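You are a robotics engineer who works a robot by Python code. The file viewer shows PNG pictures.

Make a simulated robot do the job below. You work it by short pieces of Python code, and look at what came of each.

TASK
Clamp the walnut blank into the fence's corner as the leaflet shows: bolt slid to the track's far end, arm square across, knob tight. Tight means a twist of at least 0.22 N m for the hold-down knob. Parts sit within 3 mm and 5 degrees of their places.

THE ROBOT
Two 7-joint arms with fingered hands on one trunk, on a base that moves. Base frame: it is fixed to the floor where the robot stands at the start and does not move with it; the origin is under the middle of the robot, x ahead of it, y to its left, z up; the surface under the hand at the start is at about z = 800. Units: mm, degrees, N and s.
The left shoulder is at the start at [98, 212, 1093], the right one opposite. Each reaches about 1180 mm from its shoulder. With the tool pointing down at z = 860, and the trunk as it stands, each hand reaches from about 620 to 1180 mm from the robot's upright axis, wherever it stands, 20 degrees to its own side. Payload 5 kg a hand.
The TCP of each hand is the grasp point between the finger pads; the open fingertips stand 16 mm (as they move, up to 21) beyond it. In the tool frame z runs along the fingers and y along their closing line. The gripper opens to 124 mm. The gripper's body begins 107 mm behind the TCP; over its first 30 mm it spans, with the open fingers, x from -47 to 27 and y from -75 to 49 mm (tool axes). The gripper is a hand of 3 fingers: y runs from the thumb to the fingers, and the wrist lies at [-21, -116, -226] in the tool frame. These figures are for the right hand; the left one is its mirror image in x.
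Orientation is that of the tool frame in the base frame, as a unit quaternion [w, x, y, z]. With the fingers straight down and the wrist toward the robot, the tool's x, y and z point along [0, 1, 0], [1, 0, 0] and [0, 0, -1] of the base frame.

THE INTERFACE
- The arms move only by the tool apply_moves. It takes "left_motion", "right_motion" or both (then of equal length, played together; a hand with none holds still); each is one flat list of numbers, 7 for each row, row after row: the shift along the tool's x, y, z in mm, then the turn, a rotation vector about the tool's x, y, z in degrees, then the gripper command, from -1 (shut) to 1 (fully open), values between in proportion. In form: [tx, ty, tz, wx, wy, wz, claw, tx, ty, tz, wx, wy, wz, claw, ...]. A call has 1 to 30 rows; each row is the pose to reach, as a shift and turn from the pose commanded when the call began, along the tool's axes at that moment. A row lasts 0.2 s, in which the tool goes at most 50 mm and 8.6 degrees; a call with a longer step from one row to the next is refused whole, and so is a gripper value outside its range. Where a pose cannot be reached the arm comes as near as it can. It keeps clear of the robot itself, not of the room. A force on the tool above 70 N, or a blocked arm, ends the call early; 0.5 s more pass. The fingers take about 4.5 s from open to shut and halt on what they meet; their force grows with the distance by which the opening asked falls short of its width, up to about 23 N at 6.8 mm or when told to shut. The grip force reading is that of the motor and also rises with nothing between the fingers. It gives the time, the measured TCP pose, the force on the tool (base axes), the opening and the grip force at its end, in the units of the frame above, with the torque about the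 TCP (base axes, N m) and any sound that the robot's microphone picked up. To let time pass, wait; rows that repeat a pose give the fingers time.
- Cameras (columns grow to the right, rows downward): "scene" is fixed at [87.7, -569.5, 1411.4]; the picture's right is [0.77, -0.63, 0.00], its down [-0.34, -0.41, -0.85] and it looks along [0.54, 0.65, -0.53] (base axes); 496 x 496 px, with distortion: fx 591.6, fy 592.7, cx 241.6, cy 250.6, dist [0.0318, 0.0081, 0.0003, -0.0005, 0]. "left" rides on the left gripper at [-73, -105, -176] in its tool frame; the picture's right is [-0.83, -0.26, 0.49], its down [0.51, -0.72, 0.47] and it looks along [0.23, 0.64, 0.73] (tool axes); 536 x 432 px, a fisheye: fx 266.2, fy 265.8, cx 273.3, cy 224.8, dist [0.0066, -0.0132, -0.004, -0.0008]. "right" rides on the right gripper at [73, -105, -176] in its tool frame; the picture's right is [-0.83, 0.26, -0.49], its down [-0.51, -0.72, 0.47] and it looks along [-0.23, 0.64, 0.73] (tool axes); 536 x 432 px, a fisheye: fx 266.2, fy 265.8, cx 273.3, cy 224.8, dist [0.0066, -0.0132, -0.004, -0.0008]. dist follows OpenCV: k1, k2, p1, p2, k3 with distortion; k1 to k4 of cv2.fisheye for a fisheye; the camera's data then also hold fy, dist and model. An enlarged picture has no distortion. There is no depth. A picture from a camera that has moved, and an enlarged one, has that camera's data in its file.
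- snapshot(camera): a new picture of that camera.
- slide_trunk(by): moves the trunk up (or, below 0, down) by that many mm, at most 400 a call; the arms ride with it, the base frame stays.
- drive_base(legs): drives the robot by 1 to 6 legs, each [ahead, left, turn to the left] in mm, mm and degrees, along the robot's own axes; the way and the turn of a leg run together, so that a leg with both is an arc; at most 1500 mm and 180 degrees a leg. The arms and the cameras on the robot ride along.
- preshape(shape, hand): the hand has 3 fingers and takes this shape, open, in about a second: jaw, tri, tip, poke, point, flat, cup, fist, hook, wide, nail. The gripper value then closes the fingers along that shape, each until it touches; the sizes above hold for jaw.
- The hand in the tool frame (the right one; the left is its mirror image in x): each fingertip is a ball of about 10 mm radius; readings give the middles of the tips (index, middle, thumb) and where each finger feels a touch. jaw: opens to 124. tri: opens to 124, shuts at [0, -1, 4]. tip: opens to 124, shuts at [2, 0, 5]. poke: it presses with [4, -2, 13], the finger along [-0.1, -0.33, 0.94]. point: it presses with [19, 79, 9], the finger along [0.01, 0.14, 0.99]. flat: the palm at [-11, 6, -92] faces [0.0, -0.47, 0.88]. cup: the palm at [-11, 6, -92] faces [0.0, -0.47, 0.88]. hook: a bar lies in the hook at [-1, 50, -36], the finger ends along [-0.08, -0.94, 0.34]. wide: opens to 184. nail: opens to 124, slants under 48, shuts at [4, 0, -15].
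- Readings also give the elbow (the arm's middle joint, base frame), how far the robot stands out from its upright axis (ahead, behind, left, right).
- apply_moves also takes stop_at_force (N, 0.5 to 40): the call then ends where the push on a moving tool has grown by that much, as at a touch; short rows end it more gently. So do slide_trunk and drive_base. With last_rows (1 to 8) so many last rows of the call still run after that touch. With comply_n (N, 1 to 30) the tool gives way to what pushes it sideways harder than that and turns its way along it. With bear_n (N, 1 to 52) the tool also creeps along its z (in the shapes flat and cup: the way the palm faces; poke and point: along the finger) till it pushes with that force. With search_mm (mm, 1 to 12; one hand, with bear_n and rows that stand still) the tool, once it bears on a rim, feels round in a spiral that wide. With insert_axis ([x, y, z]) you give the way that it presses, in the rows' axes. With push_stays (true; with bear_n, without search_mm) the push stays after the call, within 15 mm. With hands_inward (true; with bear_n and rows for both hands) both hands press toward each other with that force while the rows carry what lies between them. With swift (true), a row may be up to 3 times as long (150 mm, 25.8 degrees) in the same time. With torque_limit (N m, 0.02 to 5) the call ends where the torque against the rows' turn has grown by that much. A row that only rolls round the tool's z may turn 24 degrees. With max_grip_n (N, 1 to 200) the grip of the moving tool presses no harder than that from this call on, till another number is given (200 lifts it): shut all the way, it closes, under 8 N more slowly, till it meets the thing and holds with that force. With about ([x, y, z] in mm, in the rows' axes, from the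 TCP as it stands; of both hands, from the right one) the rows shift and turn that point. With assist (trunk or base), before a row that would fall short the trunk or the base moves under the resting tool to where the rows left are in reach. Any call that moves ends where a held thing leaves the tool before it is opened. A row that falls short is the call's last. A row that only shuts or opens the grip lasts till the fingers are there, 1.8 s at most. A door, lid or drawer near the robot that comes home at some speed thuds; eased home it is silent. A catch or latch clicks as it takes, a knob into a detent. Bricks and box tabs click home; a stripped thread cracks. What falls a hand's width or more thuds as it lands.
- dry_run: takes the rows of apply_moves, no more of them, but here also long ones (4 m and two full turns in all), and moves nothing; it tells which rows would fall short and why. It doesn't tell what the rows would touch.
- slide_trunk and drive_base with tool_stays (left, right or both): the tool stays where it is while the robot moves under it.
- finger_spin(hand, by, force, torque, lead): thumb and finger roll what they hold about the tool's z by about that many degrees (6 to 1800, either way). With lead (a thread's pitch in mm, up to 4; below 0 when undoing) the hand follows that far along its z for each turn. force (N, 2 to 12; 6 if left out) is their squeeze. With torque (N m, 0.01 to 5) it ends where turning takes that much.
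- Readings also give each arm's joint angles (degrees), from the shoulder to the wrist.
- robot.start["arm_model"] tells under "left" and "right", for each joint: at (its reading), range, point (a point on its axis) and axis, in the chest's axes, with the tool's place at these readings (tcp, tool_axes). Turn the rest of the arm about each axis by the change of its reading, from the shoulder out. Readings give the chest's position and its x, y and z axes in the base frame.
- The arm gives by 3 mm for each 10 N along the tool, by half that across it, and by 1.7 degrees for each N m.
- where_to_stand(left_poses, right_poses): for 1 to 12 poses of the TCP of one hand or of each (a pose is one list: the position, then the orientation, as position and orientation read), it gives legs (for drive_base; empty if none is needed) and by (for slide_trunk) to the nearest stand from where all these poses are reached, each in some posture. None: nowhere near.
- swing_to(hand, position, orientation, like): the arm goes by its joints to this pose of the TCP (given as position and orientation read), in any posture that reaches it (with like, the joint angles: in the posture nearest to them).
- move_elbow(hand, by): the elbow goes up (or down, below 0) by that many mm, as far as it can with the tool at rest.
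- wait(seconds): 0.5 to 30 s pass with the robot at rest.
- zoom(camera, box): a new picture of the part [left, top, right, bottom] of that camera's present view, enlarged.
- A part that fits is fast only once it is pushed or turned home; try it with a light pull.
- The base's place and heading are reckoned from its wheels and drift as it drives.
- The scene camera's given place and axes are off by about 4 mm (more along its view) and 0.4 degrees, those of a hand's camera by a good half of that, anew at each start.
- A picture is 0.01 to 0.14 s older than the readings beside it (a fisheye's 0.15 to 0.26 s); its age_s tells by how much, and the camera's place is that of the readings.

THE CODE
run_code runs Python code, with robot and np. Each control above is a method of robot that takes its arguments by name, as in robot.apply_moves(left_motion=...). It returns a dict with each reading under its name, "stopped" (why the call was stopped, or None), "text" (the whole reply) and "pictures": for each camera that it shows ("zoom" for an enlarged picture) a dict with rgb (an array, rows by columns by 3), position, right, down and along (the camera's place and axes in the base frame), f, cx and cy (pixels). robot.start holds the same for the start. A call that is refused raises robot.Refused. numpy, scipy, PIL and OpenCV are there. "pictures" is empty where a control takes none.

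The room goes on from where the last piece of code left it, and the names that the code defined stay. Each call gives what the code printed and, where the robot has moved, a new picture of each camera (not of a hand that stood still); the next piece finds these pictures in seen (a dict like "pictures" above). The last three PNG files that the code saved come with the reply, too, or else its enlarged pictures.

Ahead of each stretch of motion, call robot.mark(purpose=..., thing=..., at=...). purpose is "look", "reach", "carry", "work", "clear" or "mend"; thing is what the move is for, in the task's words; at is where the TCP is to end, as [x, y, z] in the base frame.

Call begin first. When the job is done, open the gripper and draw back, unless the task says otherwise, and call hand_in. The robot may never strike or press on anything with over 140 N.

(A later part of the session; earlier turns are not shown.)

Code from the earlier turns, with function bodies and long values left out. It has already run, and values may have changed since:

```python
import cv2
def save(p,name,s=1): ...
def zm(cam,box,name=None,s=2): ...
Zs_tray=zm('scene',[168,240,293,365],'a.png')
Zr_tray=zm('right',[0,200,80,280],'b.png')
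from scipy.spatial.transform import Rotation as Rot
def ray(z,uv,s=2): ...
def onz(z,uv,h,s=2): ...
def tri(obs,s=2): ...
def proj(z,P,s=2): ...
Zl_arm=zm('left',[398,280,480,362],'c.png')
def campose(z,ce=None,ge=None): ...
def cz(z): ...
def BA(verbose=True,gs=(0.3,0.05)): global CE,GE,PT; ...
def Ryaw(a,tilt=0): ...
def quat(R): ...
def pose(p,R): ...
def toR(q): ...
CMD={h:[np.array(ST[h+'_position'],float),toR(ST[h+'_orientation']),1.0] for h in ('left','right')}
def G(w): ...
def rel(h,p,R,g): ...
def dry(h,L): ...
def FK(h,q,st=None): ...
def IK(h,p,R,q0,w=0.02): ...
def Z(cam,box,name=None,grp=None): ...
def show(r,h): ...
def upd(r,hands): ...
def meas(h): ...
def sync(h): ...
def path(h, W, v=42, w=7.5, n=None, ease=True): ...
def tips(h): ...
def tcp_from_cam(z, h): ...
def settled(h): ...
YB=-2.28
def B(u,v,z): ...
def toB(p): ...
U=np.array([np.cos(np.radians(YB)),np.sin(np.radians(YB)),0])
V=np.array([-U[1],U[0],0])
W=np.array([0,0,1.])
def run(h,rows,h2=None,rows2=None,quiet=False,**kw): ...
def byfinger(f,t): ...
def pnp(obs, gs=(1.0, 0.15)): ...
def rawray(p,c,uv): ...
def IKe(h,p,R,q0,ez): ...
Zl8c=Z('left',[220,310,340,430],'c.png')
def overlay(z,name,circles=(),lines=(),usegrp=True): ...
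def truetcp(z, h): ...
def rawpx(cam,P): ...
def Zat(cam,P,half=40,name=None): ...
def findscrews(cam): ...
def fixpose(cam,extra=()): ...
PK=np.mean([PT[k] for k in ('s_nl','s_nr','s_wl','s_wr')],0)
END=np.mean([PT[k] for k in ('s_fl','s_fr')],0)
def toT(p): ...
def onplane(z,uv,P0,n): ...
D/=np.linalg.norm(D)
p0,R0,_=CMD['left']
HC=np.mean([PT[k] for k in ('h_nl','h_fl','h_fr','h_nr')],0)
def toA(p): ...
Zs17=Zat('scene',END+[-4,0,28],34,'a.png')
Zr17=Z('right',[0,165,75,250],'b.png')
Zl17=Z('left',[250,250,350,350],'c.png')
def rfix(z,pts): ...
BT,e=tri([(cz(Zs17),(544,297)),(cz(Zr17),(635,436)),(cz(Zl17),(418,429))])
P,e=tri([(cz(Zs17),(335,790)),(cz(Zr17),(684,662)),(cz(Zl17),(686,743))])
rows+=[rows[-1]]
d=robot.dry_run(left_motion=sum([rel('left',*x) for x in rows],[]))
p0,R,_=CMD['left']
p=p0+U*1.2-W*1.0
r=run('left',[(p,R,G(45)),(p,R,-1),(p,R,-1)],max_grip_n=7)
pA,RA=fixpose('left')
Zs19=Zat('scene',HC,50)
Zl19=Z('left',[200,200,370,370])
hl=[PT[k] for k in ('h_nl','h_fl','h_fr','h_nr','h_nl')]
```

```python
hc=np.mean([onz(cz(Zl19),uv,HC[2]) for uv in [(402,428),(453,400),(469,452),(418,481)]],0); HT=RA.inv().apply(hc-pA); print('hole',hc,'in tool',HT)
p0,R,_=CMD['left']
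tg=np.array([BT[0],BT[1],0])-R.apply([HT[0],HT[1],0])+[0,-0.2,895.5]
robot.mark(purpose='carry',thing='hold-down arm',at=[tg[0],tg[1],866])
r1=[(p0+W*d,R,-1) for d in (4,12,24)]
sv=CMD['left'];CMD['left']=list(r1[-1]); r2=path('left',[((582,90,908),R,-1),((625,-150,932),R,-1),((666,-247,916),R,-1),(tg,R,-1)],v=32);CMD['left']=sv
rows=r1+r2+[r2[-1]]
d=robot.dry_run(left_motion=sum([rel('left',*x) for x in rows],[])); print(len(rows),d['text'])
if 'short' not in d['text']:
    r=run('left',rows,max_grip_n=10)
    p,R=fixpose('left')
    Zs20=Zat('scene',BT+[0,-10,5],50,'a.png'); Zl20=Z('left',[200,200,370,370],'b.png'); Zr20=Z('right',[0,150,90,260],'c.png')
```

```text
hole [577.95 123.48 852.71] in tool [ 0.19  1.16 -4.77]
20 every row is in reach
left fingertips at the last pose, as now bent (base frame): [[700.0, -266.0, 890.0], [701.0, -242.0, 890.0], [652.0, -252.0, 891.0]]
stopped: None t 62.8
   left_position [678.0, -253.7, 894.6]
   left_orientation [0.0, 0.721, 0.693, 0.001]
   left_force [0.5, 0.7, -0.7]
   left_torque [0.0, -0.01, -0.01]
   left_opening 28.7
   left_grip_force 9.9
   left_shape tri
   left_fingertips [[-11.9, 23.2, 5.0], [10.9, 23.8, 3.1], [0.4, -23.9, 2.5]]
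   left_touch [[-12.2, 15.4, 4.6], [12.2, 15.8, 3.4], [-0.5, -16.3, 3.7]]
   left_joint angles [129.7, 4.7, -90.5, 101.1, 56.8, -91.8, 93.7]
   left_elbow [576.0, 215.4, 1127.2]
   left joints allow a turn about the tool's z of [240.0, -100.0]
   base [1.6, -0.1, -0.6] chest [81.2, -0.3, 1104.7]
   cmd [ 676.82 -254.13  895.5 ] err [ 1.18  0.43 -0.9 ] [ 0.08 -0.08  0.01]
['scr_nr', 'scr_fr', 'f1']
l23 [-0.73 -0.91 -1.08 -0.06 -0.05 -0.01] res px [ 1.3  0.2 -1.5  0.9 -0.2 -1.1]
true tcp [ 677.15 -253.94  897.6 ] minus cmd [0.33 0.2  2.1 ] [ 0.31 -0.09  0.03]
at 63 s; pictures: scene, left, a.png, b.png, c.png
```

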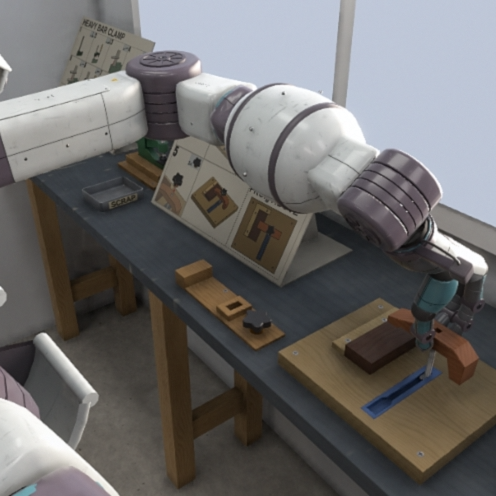

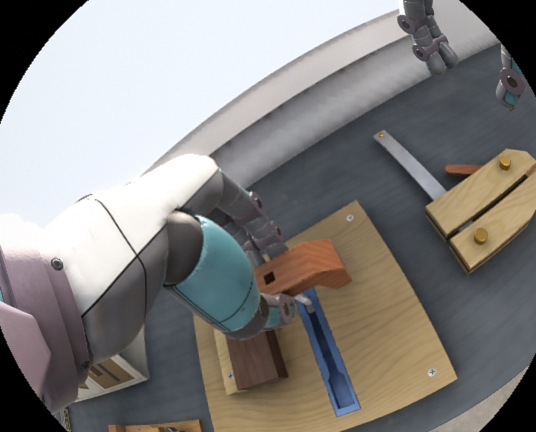

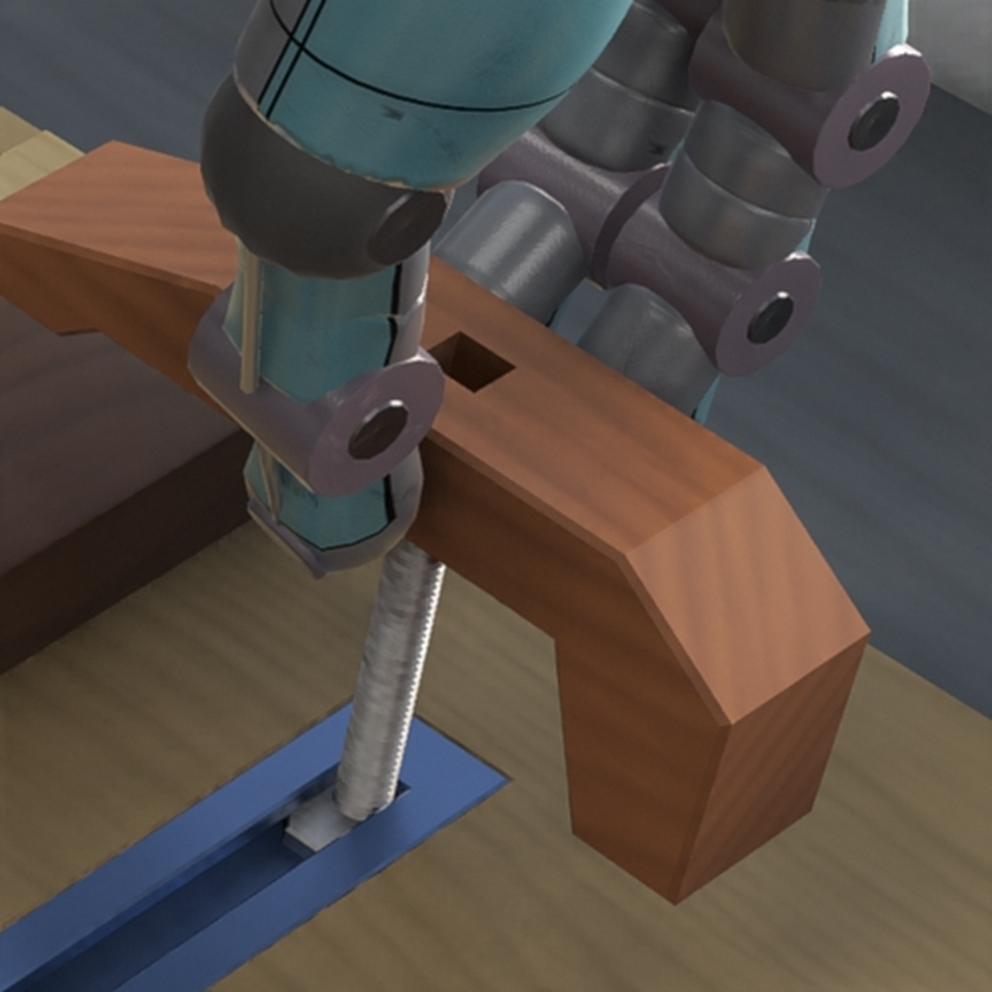

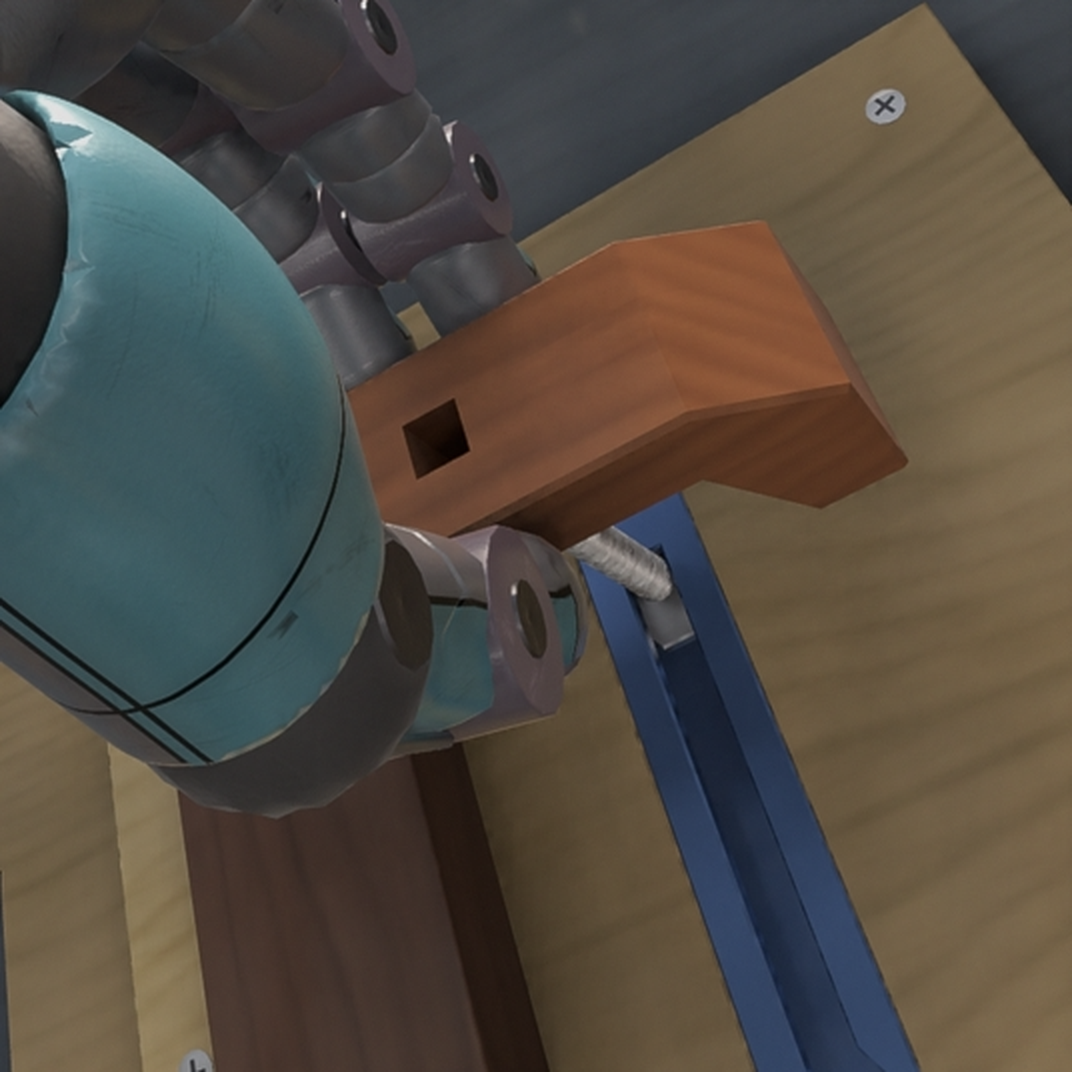

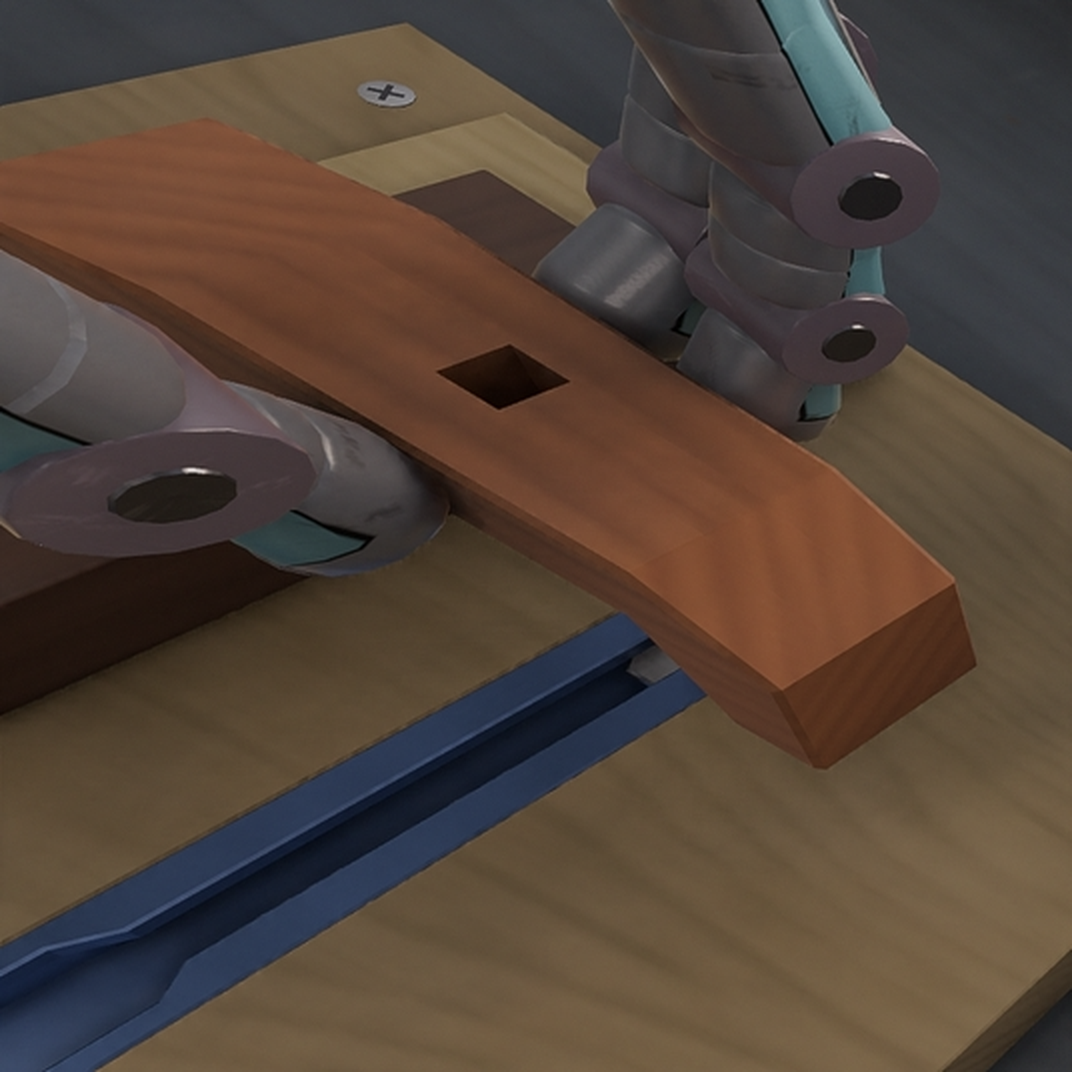

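```python
rfix(Zr20,dict(scr_fl=(386,93),s_ml=(130,931),s_wr=(163,1003),s_mr=(190,959)))
def tri3(Zs,D,f=lambda P:P):
    out={}
    for nm,uvs in D.items():
        P,e=tri([(cz(z),q) for z,q in zip(Zs,uvs) if q]); out[nm]=P; print(nm,f(P),e)
    return out
def toBolt(p): d=np.asarray(p)-BT; return np.array([d@U,d@V,d[2]])
D3={'fl':[(461,331),(402,427),(511,345)],'fr':[(515,367),(455,398),(571,381)],'nr':[(476,392),(470,451),(499,409)],'nl':[None,(418,479),(436,372)],
 'heel near top':[(731,724),(848,383),(781,689)],'heel far top':[(869,631),(766,221),(953,583)],'heel near bot':[(677,905),(907,460),(826,769)],'heel far bot':[(812,811),None,(977,665)],'toe far':[(113,140),None,(208,117)]}
o=tri3((Zs20,Zl20,Zr20),D3,toBolt)
print('hole',toBolt(np.mean([o[k] for k in ('fl','fr','nr','nl')],0)))
o=tri3((Zs20,Zl20,Zr20),{k:[v[0],None,v[2]] for k,v in D3.items() if v[0]},toBolt)
print('hole',toBolt(np.mean([o[k] for k in ('fl','nr')],0)))
```

```text
r23 [-0.   -0.67 -0.52 -0.02  0.05 -0.02] res px [ 1.4  0.2 -1.9 -0.1 -0.6  0.2  0.6  0.9  0.6  0.   1.9 -0.  -0.3 -0.6]
fl [ 3.48  3.58 25.57] [1.88 0.49 1.55]
fr [ 3.67 -5.35 24.98] [1.75 0.51 1.65]
nr [-5.73 -5.68 25.71] [1.86 0.44 1.59]
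nl [-6.83  2.19 29.32] [0.38 0.38]
heel near top [-15.82 -55.75   9.01] [1.61 0.59 1.57]
heel far top [ 14.01 -56.06   8.61] [1.53 0.63 1.53]
heel near bot [-16.35 -55.08 -22.91] [1.56 0.68 1.51]
heel far bot [ 13.73 -54.85 -24.19] [1.48 1.48]
toe far [12.9  68.38 14.03] [1.77 1.77]
hole [-1.35 -1.31 26.4 ]
fl [ 3.14  3.37 25.63] [1.7 1.7]
fr [ 3.52 -5.17 24.76] [1.68 1.68]
nr [-6.04 -5.85 25.77] [1.71 1.71]
heel near top [-16.13 -55.73   8.92] [1.56 1.56]
heel far top [ 14.   -55.73   8.08] [1.49 1.49]
heel near bot [-16.88 -55.26 -22.7 ] [1.49 1.49]
heel far bot [ 13.73 -54.85 -24.19] [1.48 1.48]
toe far [12.9  68.38 14.03] [1.77 1.77]
hole [-1.45 -1.24 25.7 ]
at 63 s; pictures: t.png
```

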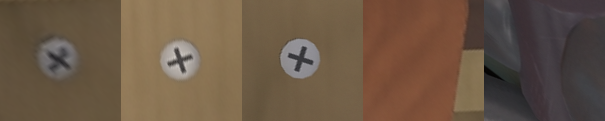

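```python
r=robot.wait(seconds=0.5); upd(r,['left']); print(r['left_position'],r.get('left_mean force'),r['left_force'])
p,R=fixpose('left')
Zs21=Zat('scene',BT+[0,-10,5],50,'a.png'); Zl21=Z('left',[200,200,370,370]); Zr21=Z('right',[0,150,90,260],'c.png')
def track(za,zb,uv,w=14,s=22):
    A=cv2.resize(za['rgb'],None,fx=2,fy=2,interpolation=cv2.INTER_CUBIC);Bm=cv2.resize(zb['rgb'],None,fx=2,fy=2,interpolation=cv2.INTER_CUBIC)
    u,v=int(uv[0]),int(uv[1]); t=A[v-w:v+w+1,u-w:u+w+1]; m=cv2.matchTemplate(Bm[v-w-s:v+w+s+1,u-w-s:u+w+s+1],t,cv2.TM_CCOEFF_NORMED)
    j,i=np.unravel_index(m.argmax(),m.shape); return (uv[0]+i-s,uv[1]+j-s)
rfix(Zr21,{k:track(Zr20,Zr21,uv) for k,uv in dict(scr_fl=(386,93),s_ml=(130,931),s_wr=(163,1003),s_mr=(190,959)).items()})
D4={k:[track(a,b,q) if q else None for a,b,q in zip((Zs20,Zl20,Zr20),(Zs21,Zl21,Zr21),v)] for k,v in D3.items()}
print(D4)
o=tri3((Zs21,Zl21,Zr21),D4,toBolt)
print('hole',toBolt(np.mean([o[k] for k in ('fl','fr','nr','nl')],0)))
```

```text
[678.1, -253.5, 894.9] [-0.1, -0.07, -0.42] [-0.5, 0.0, -0.3]
['scr_nr', 'scr_fr', 'f1']
l24 [ 0.58 -0.58  1.42  0.    0.05 -0.04] res px [ 1.   0.2 -1.4  1.1  0.2 -1.2]
true tcp [ 677.73 -254.41  895.8 ] minus cmd [ 0.91 -0.28  0.3 ] [ 0.01 -0.25 -0.03]
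r24 [-0.18 -0.32 -0.66 -0.02  0.06 -0.05] res px [ 1.7 -0.1 -0.5 -1.  -1.3  1.1 -0.1  2.   0.7 -0.1  2.  -0.5 -0.4 -0.7]
{'fl': [(np.int64(462), np.int64(330)), (np.int64(402), np.int64(427)), (np.int64(533), np.int64(360))], 'fr': [(np.int64(516), np.int64(366)), (np.int64(455), np.int64(398)), (np.int64(593), np.int64(395))], 'nr': [(np.int64(477), np.int64(391)), (np.int64(470), np.int64(451)), (np.int64(521), np.int64(417))], 'nl': [None, (np.int64(418), np.int64(479)), (np.int64(414), np.int64(394))], 'heel near top': [(np.int64(733), np.int64(723)), (np.int64(848), np.int64(383)), (np.int64(803), np.int64(694))], 'heel far top': [(np.int64(871), np.int64(629)), (np.int64(766), np.int64(221)), (np.int64(970), np.int64(589))], 'heel near bot': [(np.int64(680), np.int64(904)), (np.int64(907), np.int64(460)), (np.int64(847), np.int64(771))], 'heel far bot': [(np.int64(815), np.int64(810)), None, (np.int64(993), np.int64(669))], 'toe far': [(np.int64(114), np.int64(141)), None, (np.int64(230), np.int64(136))]}
fl [ 3.77  2.83 24.28] [0.43 0.5  0.25]
fr [ 4.08 -6.04 23.61] [0.35 0.42 0.24]
nr [-5.09 -6.12 24.42] [0.71 0.12 0.67]
nl [-11.54  -2.23  33.74] [1.2 1.2]
heel near top [-14.98 -56.41   7.66] [0.41 0.26 0.35]
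heel far top [ 14.73 -56.76   7.5 ] [0.31 0.28 0.27]
heel near bot [-15.32 -55.84 -24.23] [0.4  0.27 0.34]
heel far bot [ 14.57 -55.86 -25.02] [0.33 0.33]
toe far [12.89 67.59 12.54] [0.32 0.32]
hole [-2.19 -2.89 26.51]
at 63 s; pictures: scene, a.png, c.png, t.png
```

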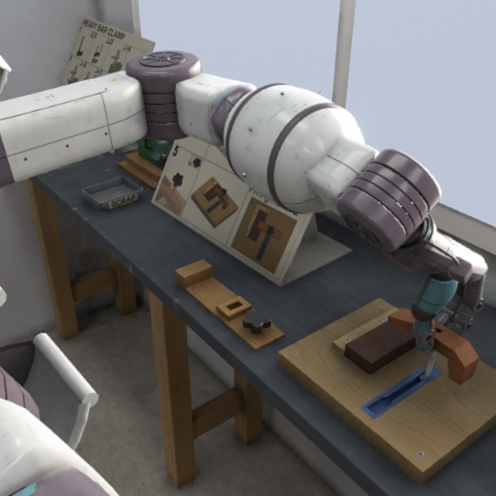

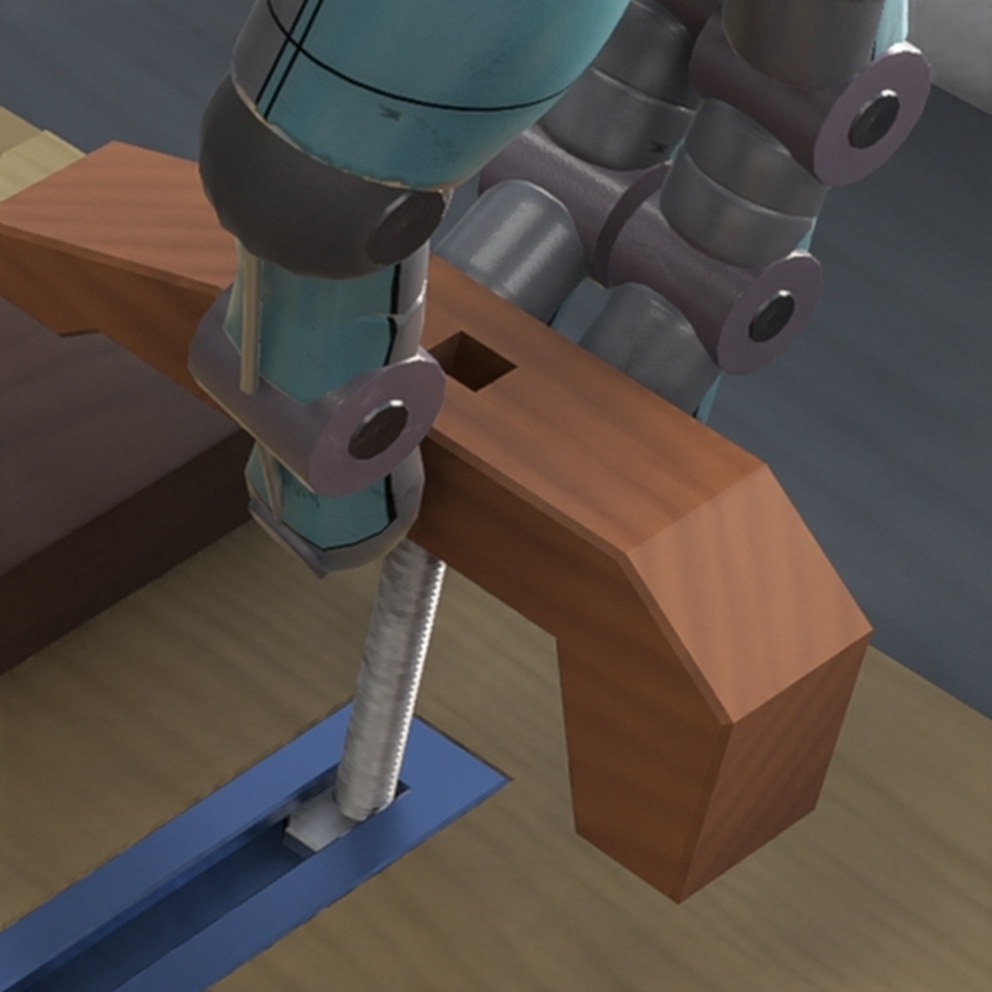

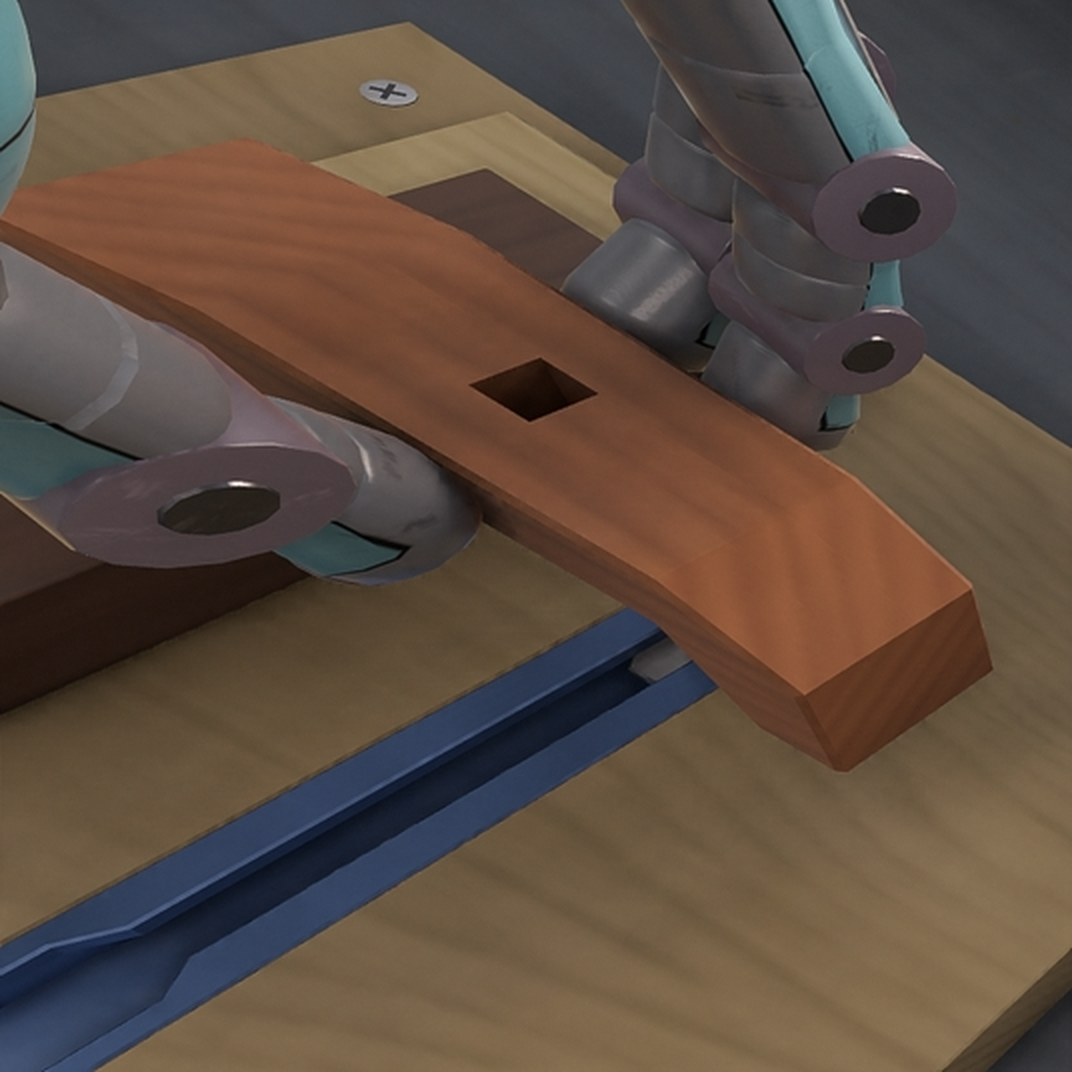

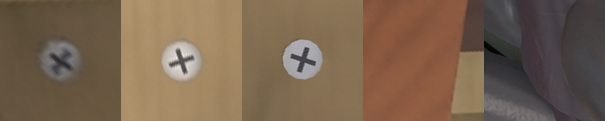

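```python
for k,q in {'fl':(539,358),'fr':(597,393),'nr':(530,421),'nl':(469,385),'heel near top':(804,694),'heel far top':(971,588),'heel near bot':(846,771),'heel far bot':(992,669),'toe far':(247,139)}.items(): D4[k][2]=q
o=tri3((Zs21,Zl21,Zr21),D4,toBolt)
hole=np.mean([o[k] for k in ('fl','fr','nr','nl')],0); print('hole',toBolt(hole))
p,R=truetcp(Zl21,'left'); print('by tool',toBolt(p+R.apply(HT)))
for h in (900,901,902):
    print(h,[toBolt(np.mean([onz(cz(z),D4[k][i],h) for k in ('fl','nr')],0)) for i,z in enumerate((Zs21,Zl21,Zr21))])
overlay(Zs21,'a.png',[],[[BT+W*23,BT-W*58]]);overlay(Zl21,'b.png',[],[[BT+W*23,BT-W*58]])
```

```text
fl [ 4.62  3.34 23.45] [0.38 0.24 0.2 ]
fr [ 4.7  -5.68 23.02] [0.32 0.25 0.29]
nr [-4.46 -5.88 23.45] [0.34 0.16 0.19]
nl [-4.71  2.98 24.21] [0.01 0.01]
heel near top [-14.89 -56.4    7.54] [0.36 0.23 0.31]
heel far top [ 14.96 -56.68   7.31] [0.3  0.23 0.31]
heel near bot [-15.41 -55.85 -24.11] [0.45 0.3  0.4 ]
heel far bot [ 14.4  -55.89 -24.84] [0.38 0.38]
toe far [14.73 68.72 10.68] [0.06 0.06]
hole [ 0.04 -1.31 23.53]
by tool [ 0.9  -0.44 22.1 ]
900 [array([ 2.01, -0.44, 21.52]), array([ 1.43, -0.26, 21.52]), array([ 0.67,  0.58, 21.52])]
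901 [array([ 0.87, -1.09, 22.52]), array([ 0.81, -0.69, 22.52]), array([ 0.35, -0.26, 22.52])]
902 [array([-0.28, -1.75, 23.52]), array([ 0.19, -1.12, 23.52]), array([ 0.03, -1.09, 23.52])]
at 63 s; pictures: a.png, b.png
```

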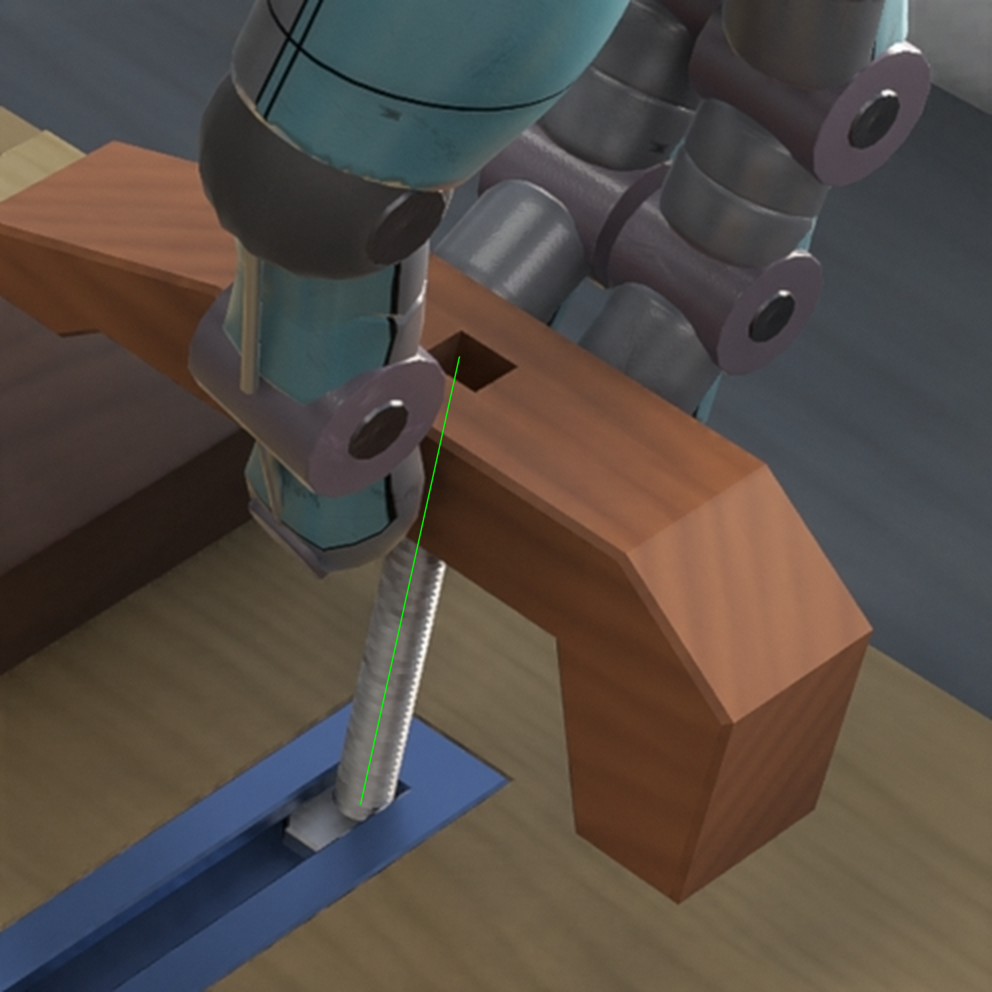

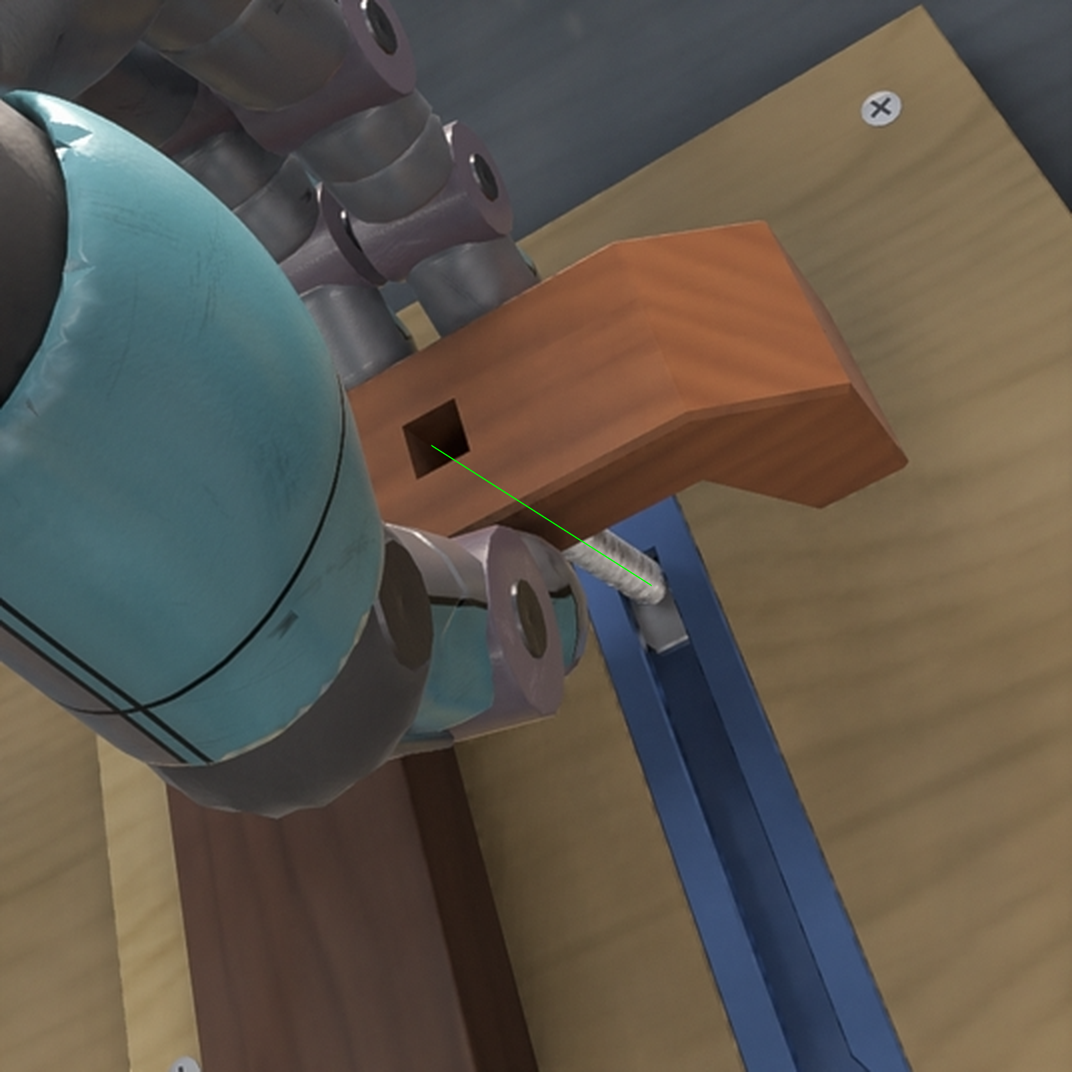

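```python
p0,R0,_=CMD['left']; R=Rot.from_rotvec(U*-1.3,degrees=True)*R0; p1=p0-U*0.35+V*0.7
robot.mark(purpose='carry',thing='hold-down arm',at=list(p1-W*31))
rows=[(p1-W*d,R,-1) for d in (1,3,5,7.5,11,15,19,23,26,28,29.5,30.5,31.5,32.3)]
r=run('left',rows,stop_at_force=4)
p,R=fixpose('left')
Zs22=Zat('scene',BT+[0,0,-15],55,'a.png'); Zl22=Z('left',[200,200,370,370],'b.png'); Zr22=Z('right',[0,150,90,260],'c.png')
```

```text
stopped: stopped in row 14 (left hand): the force on the tool changed by as much as was asked; the commanded pose now lies on the row's line, as far along as the tool got t 67.1
   left_position [676.1, -251.9, 864.7]
   left_orientation [0.006, 0.721, 0.693, -0.006]
   left_force [0.3, -0.5, 1.0]
   left_torque [0.02, -0.04, -0.04]
   left_opening 28.7
   left_grip_force 10.3
   left_shape tri
   left_fingertips [[-13.6, 23.0, 3.5], [11.5, 23.1, 4.9], [0.4, -24.9, 2.7]]
   left_touch [[-12.9, 16.2, 3.7], [11.9, 15.9, 5.1], [0.3, -15.6, 2.8]]
   left_joint angles [127.0, 5.4, -91.6, 102.1, 53.8, -90.4, 95.1]
   left_elbow [573.7, 220.1, 1102.0]
   left joints allow a turn about the tool's z of [240.0, -110.0]
   stopped in row 14 (left hand) the force on the tool changed by as much as was asked; the commanded pose now lies on the row's line, as far along as the tool got
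   base [1.6, -0.1, -0.6] chest [81.1, -0.2, 1104.7]
   cmd [ 676.5  -253.42  864.7 ] err [-0.4   1.52  0.  ] [ 0.33 -0.03  0.01]
['scr_nr', 'scr_fr', 'f1']
l25 [ 0.94 -0.45  0.35  0.02  0.14 -0.1 ] res px [ 0.9  0.4 -1.5  0.7  0.3 -1. ]
true tcp [ 676.24 -252.79  864.79] minus cmd [-0.26  0.63  0.09] [ 0.18  0.02 -0.02]
at 67 s; pictures: scene, left, a.png, b.png, c.png
```

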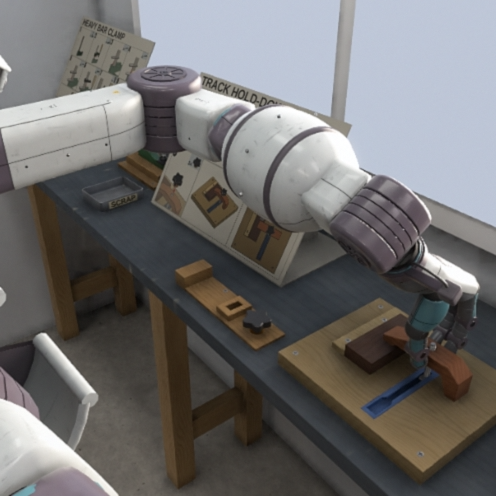

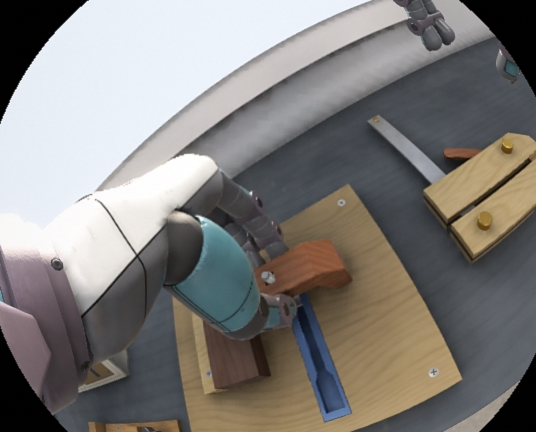

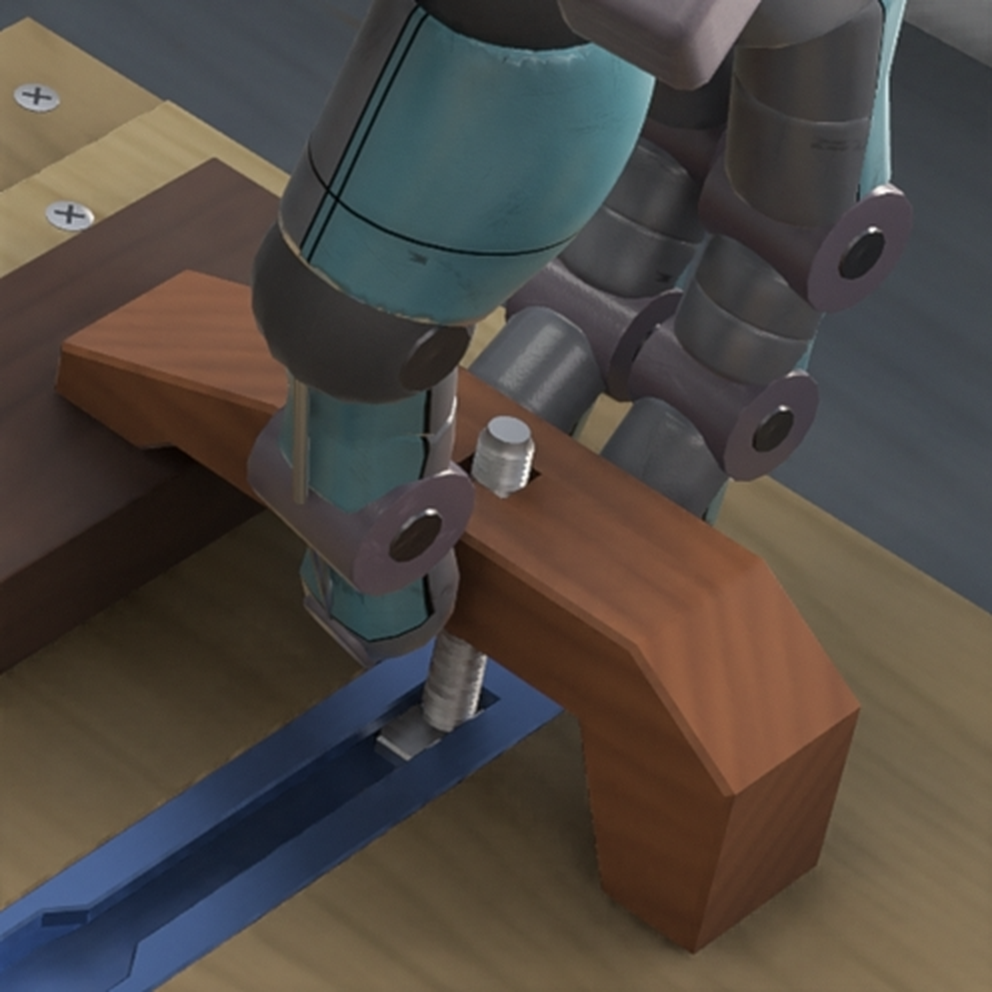

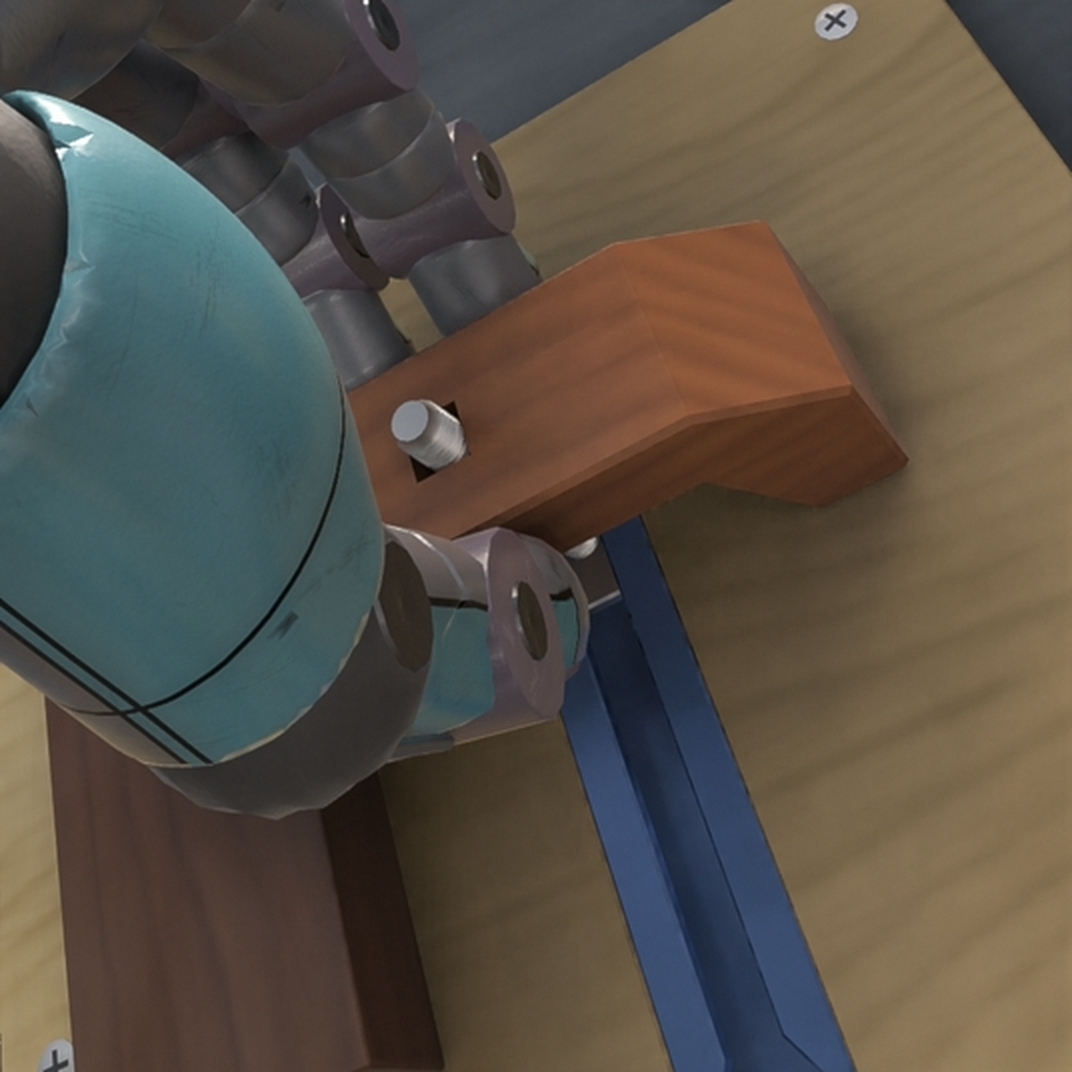

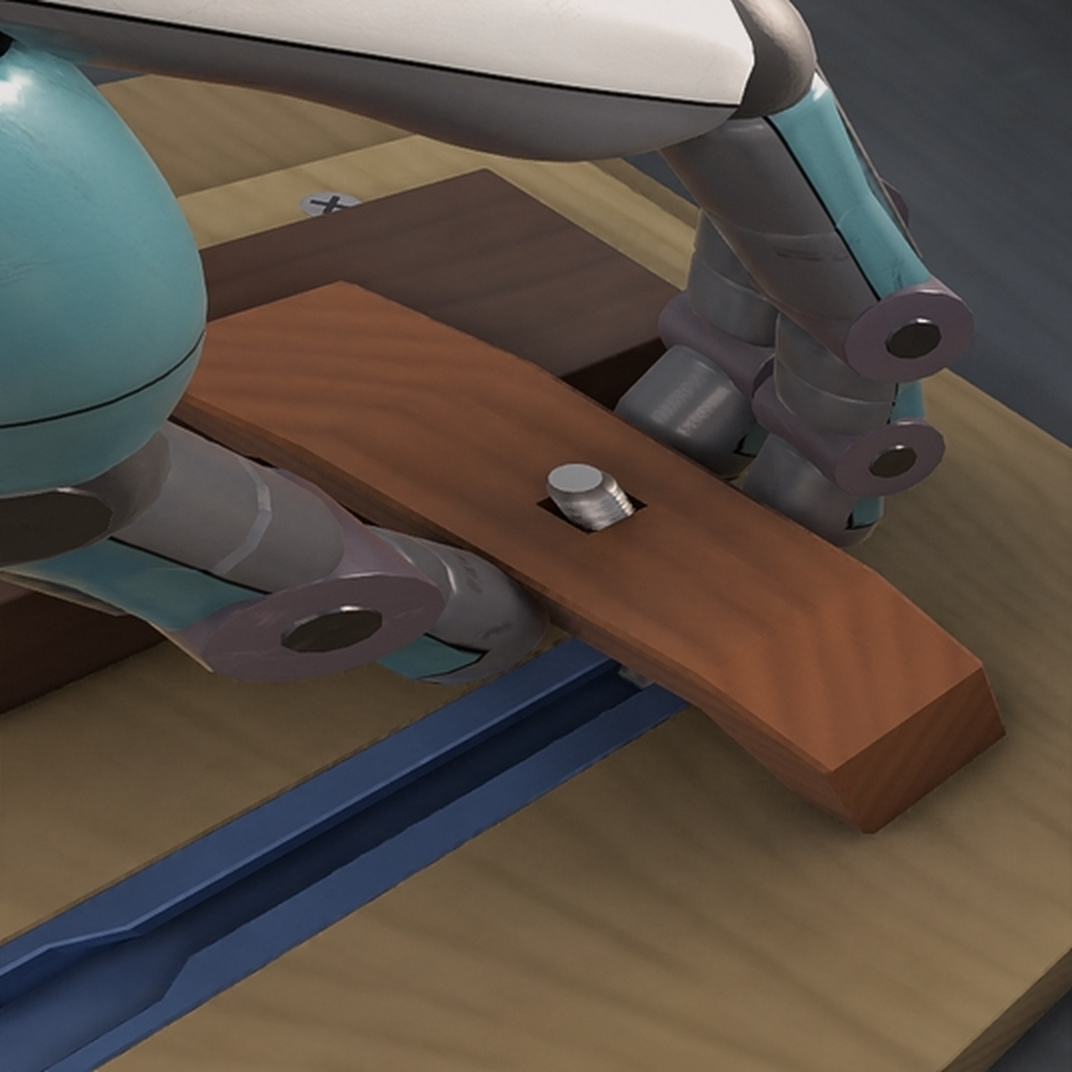

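```python
rfix(Zr22,dict(f2=(331,205),s_ml=(130,930),s_wr=(162,1002),s_mr=(189,958)))
o=tri3((Zs22,Zl22,Zr22),{'bolt top':[(509,431),(409,421),(575,477)],'head near_l':[(379,737),None,(619,672)],'fr':[(541,473),(456,401),(648,507)],'nl':[None,(418,483),(537,504)],
 'heel near top':[(734,796),(849,386),(832,771)],'heel far top':[(859,707),(766,222),(980,667)],'heel near bot':[(694,953),(907,459),(872,834)],'heel far bot':[(817,863),None,(1005,732)],'toe far':[(188,269),None,(340,281)]},toBolt)
print(toBolt(onz(cz(Zs22),(379,737),PK[2]-4.3)),toBolt(onz(cz(Zs17),(335,790),PK[2]-4.3)))
print(toBolt(onz(cz(Zs22),(509,431),BT[2])),toBolt(onz(cz(Zs17),(544,297),BT[2])))
a=Zat('scene',END+[-6,0,0],18); overlay(a,'a.png',[],[[BT,BT-W*58.5]])
```

```text
r25 [-0.35 -0.25  0.15 -0.03  0.03 -0.01] res px [ 0.9  0.2 -2.1 -0.6  0.2 -0.2  1.5  0.5  0.6  1.2 -0.4 -0.3]
bolt top [-1.36  0.58 -0.23] [0.45 0.25 0.28]
head near_l [-13.3    3.79 -58.37] [0.04 0.04]
fr [ 2.73 -4.06 -7.94] [0.13 0.17 0.05]
nl [-6.25  5.24 -7.89] [0.05 0.05]
heel near top [-16.73 -54.93 -22.72] [0.28 0.22 0.25]
heel far top [ 12.9  -55.32 -22.23] [0.28 0.24 0.27]
heel near bot [-17.06 -55.2  -53.74] [0.29 0.28 0.28]
heel far bot [ 13.41 -54.98 -54.33] [0.3 0.3]
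toe far [ 13.23  70.28 -21.72] [0.09 0.09]
[-13.24   3.79 -58.46] [-11.18   3.65 -58.46]
[-2.03 -0.07  0.  ] [-0.22 -0.25  0.  ]
at 67 s; pictures: t.png, a.png
```

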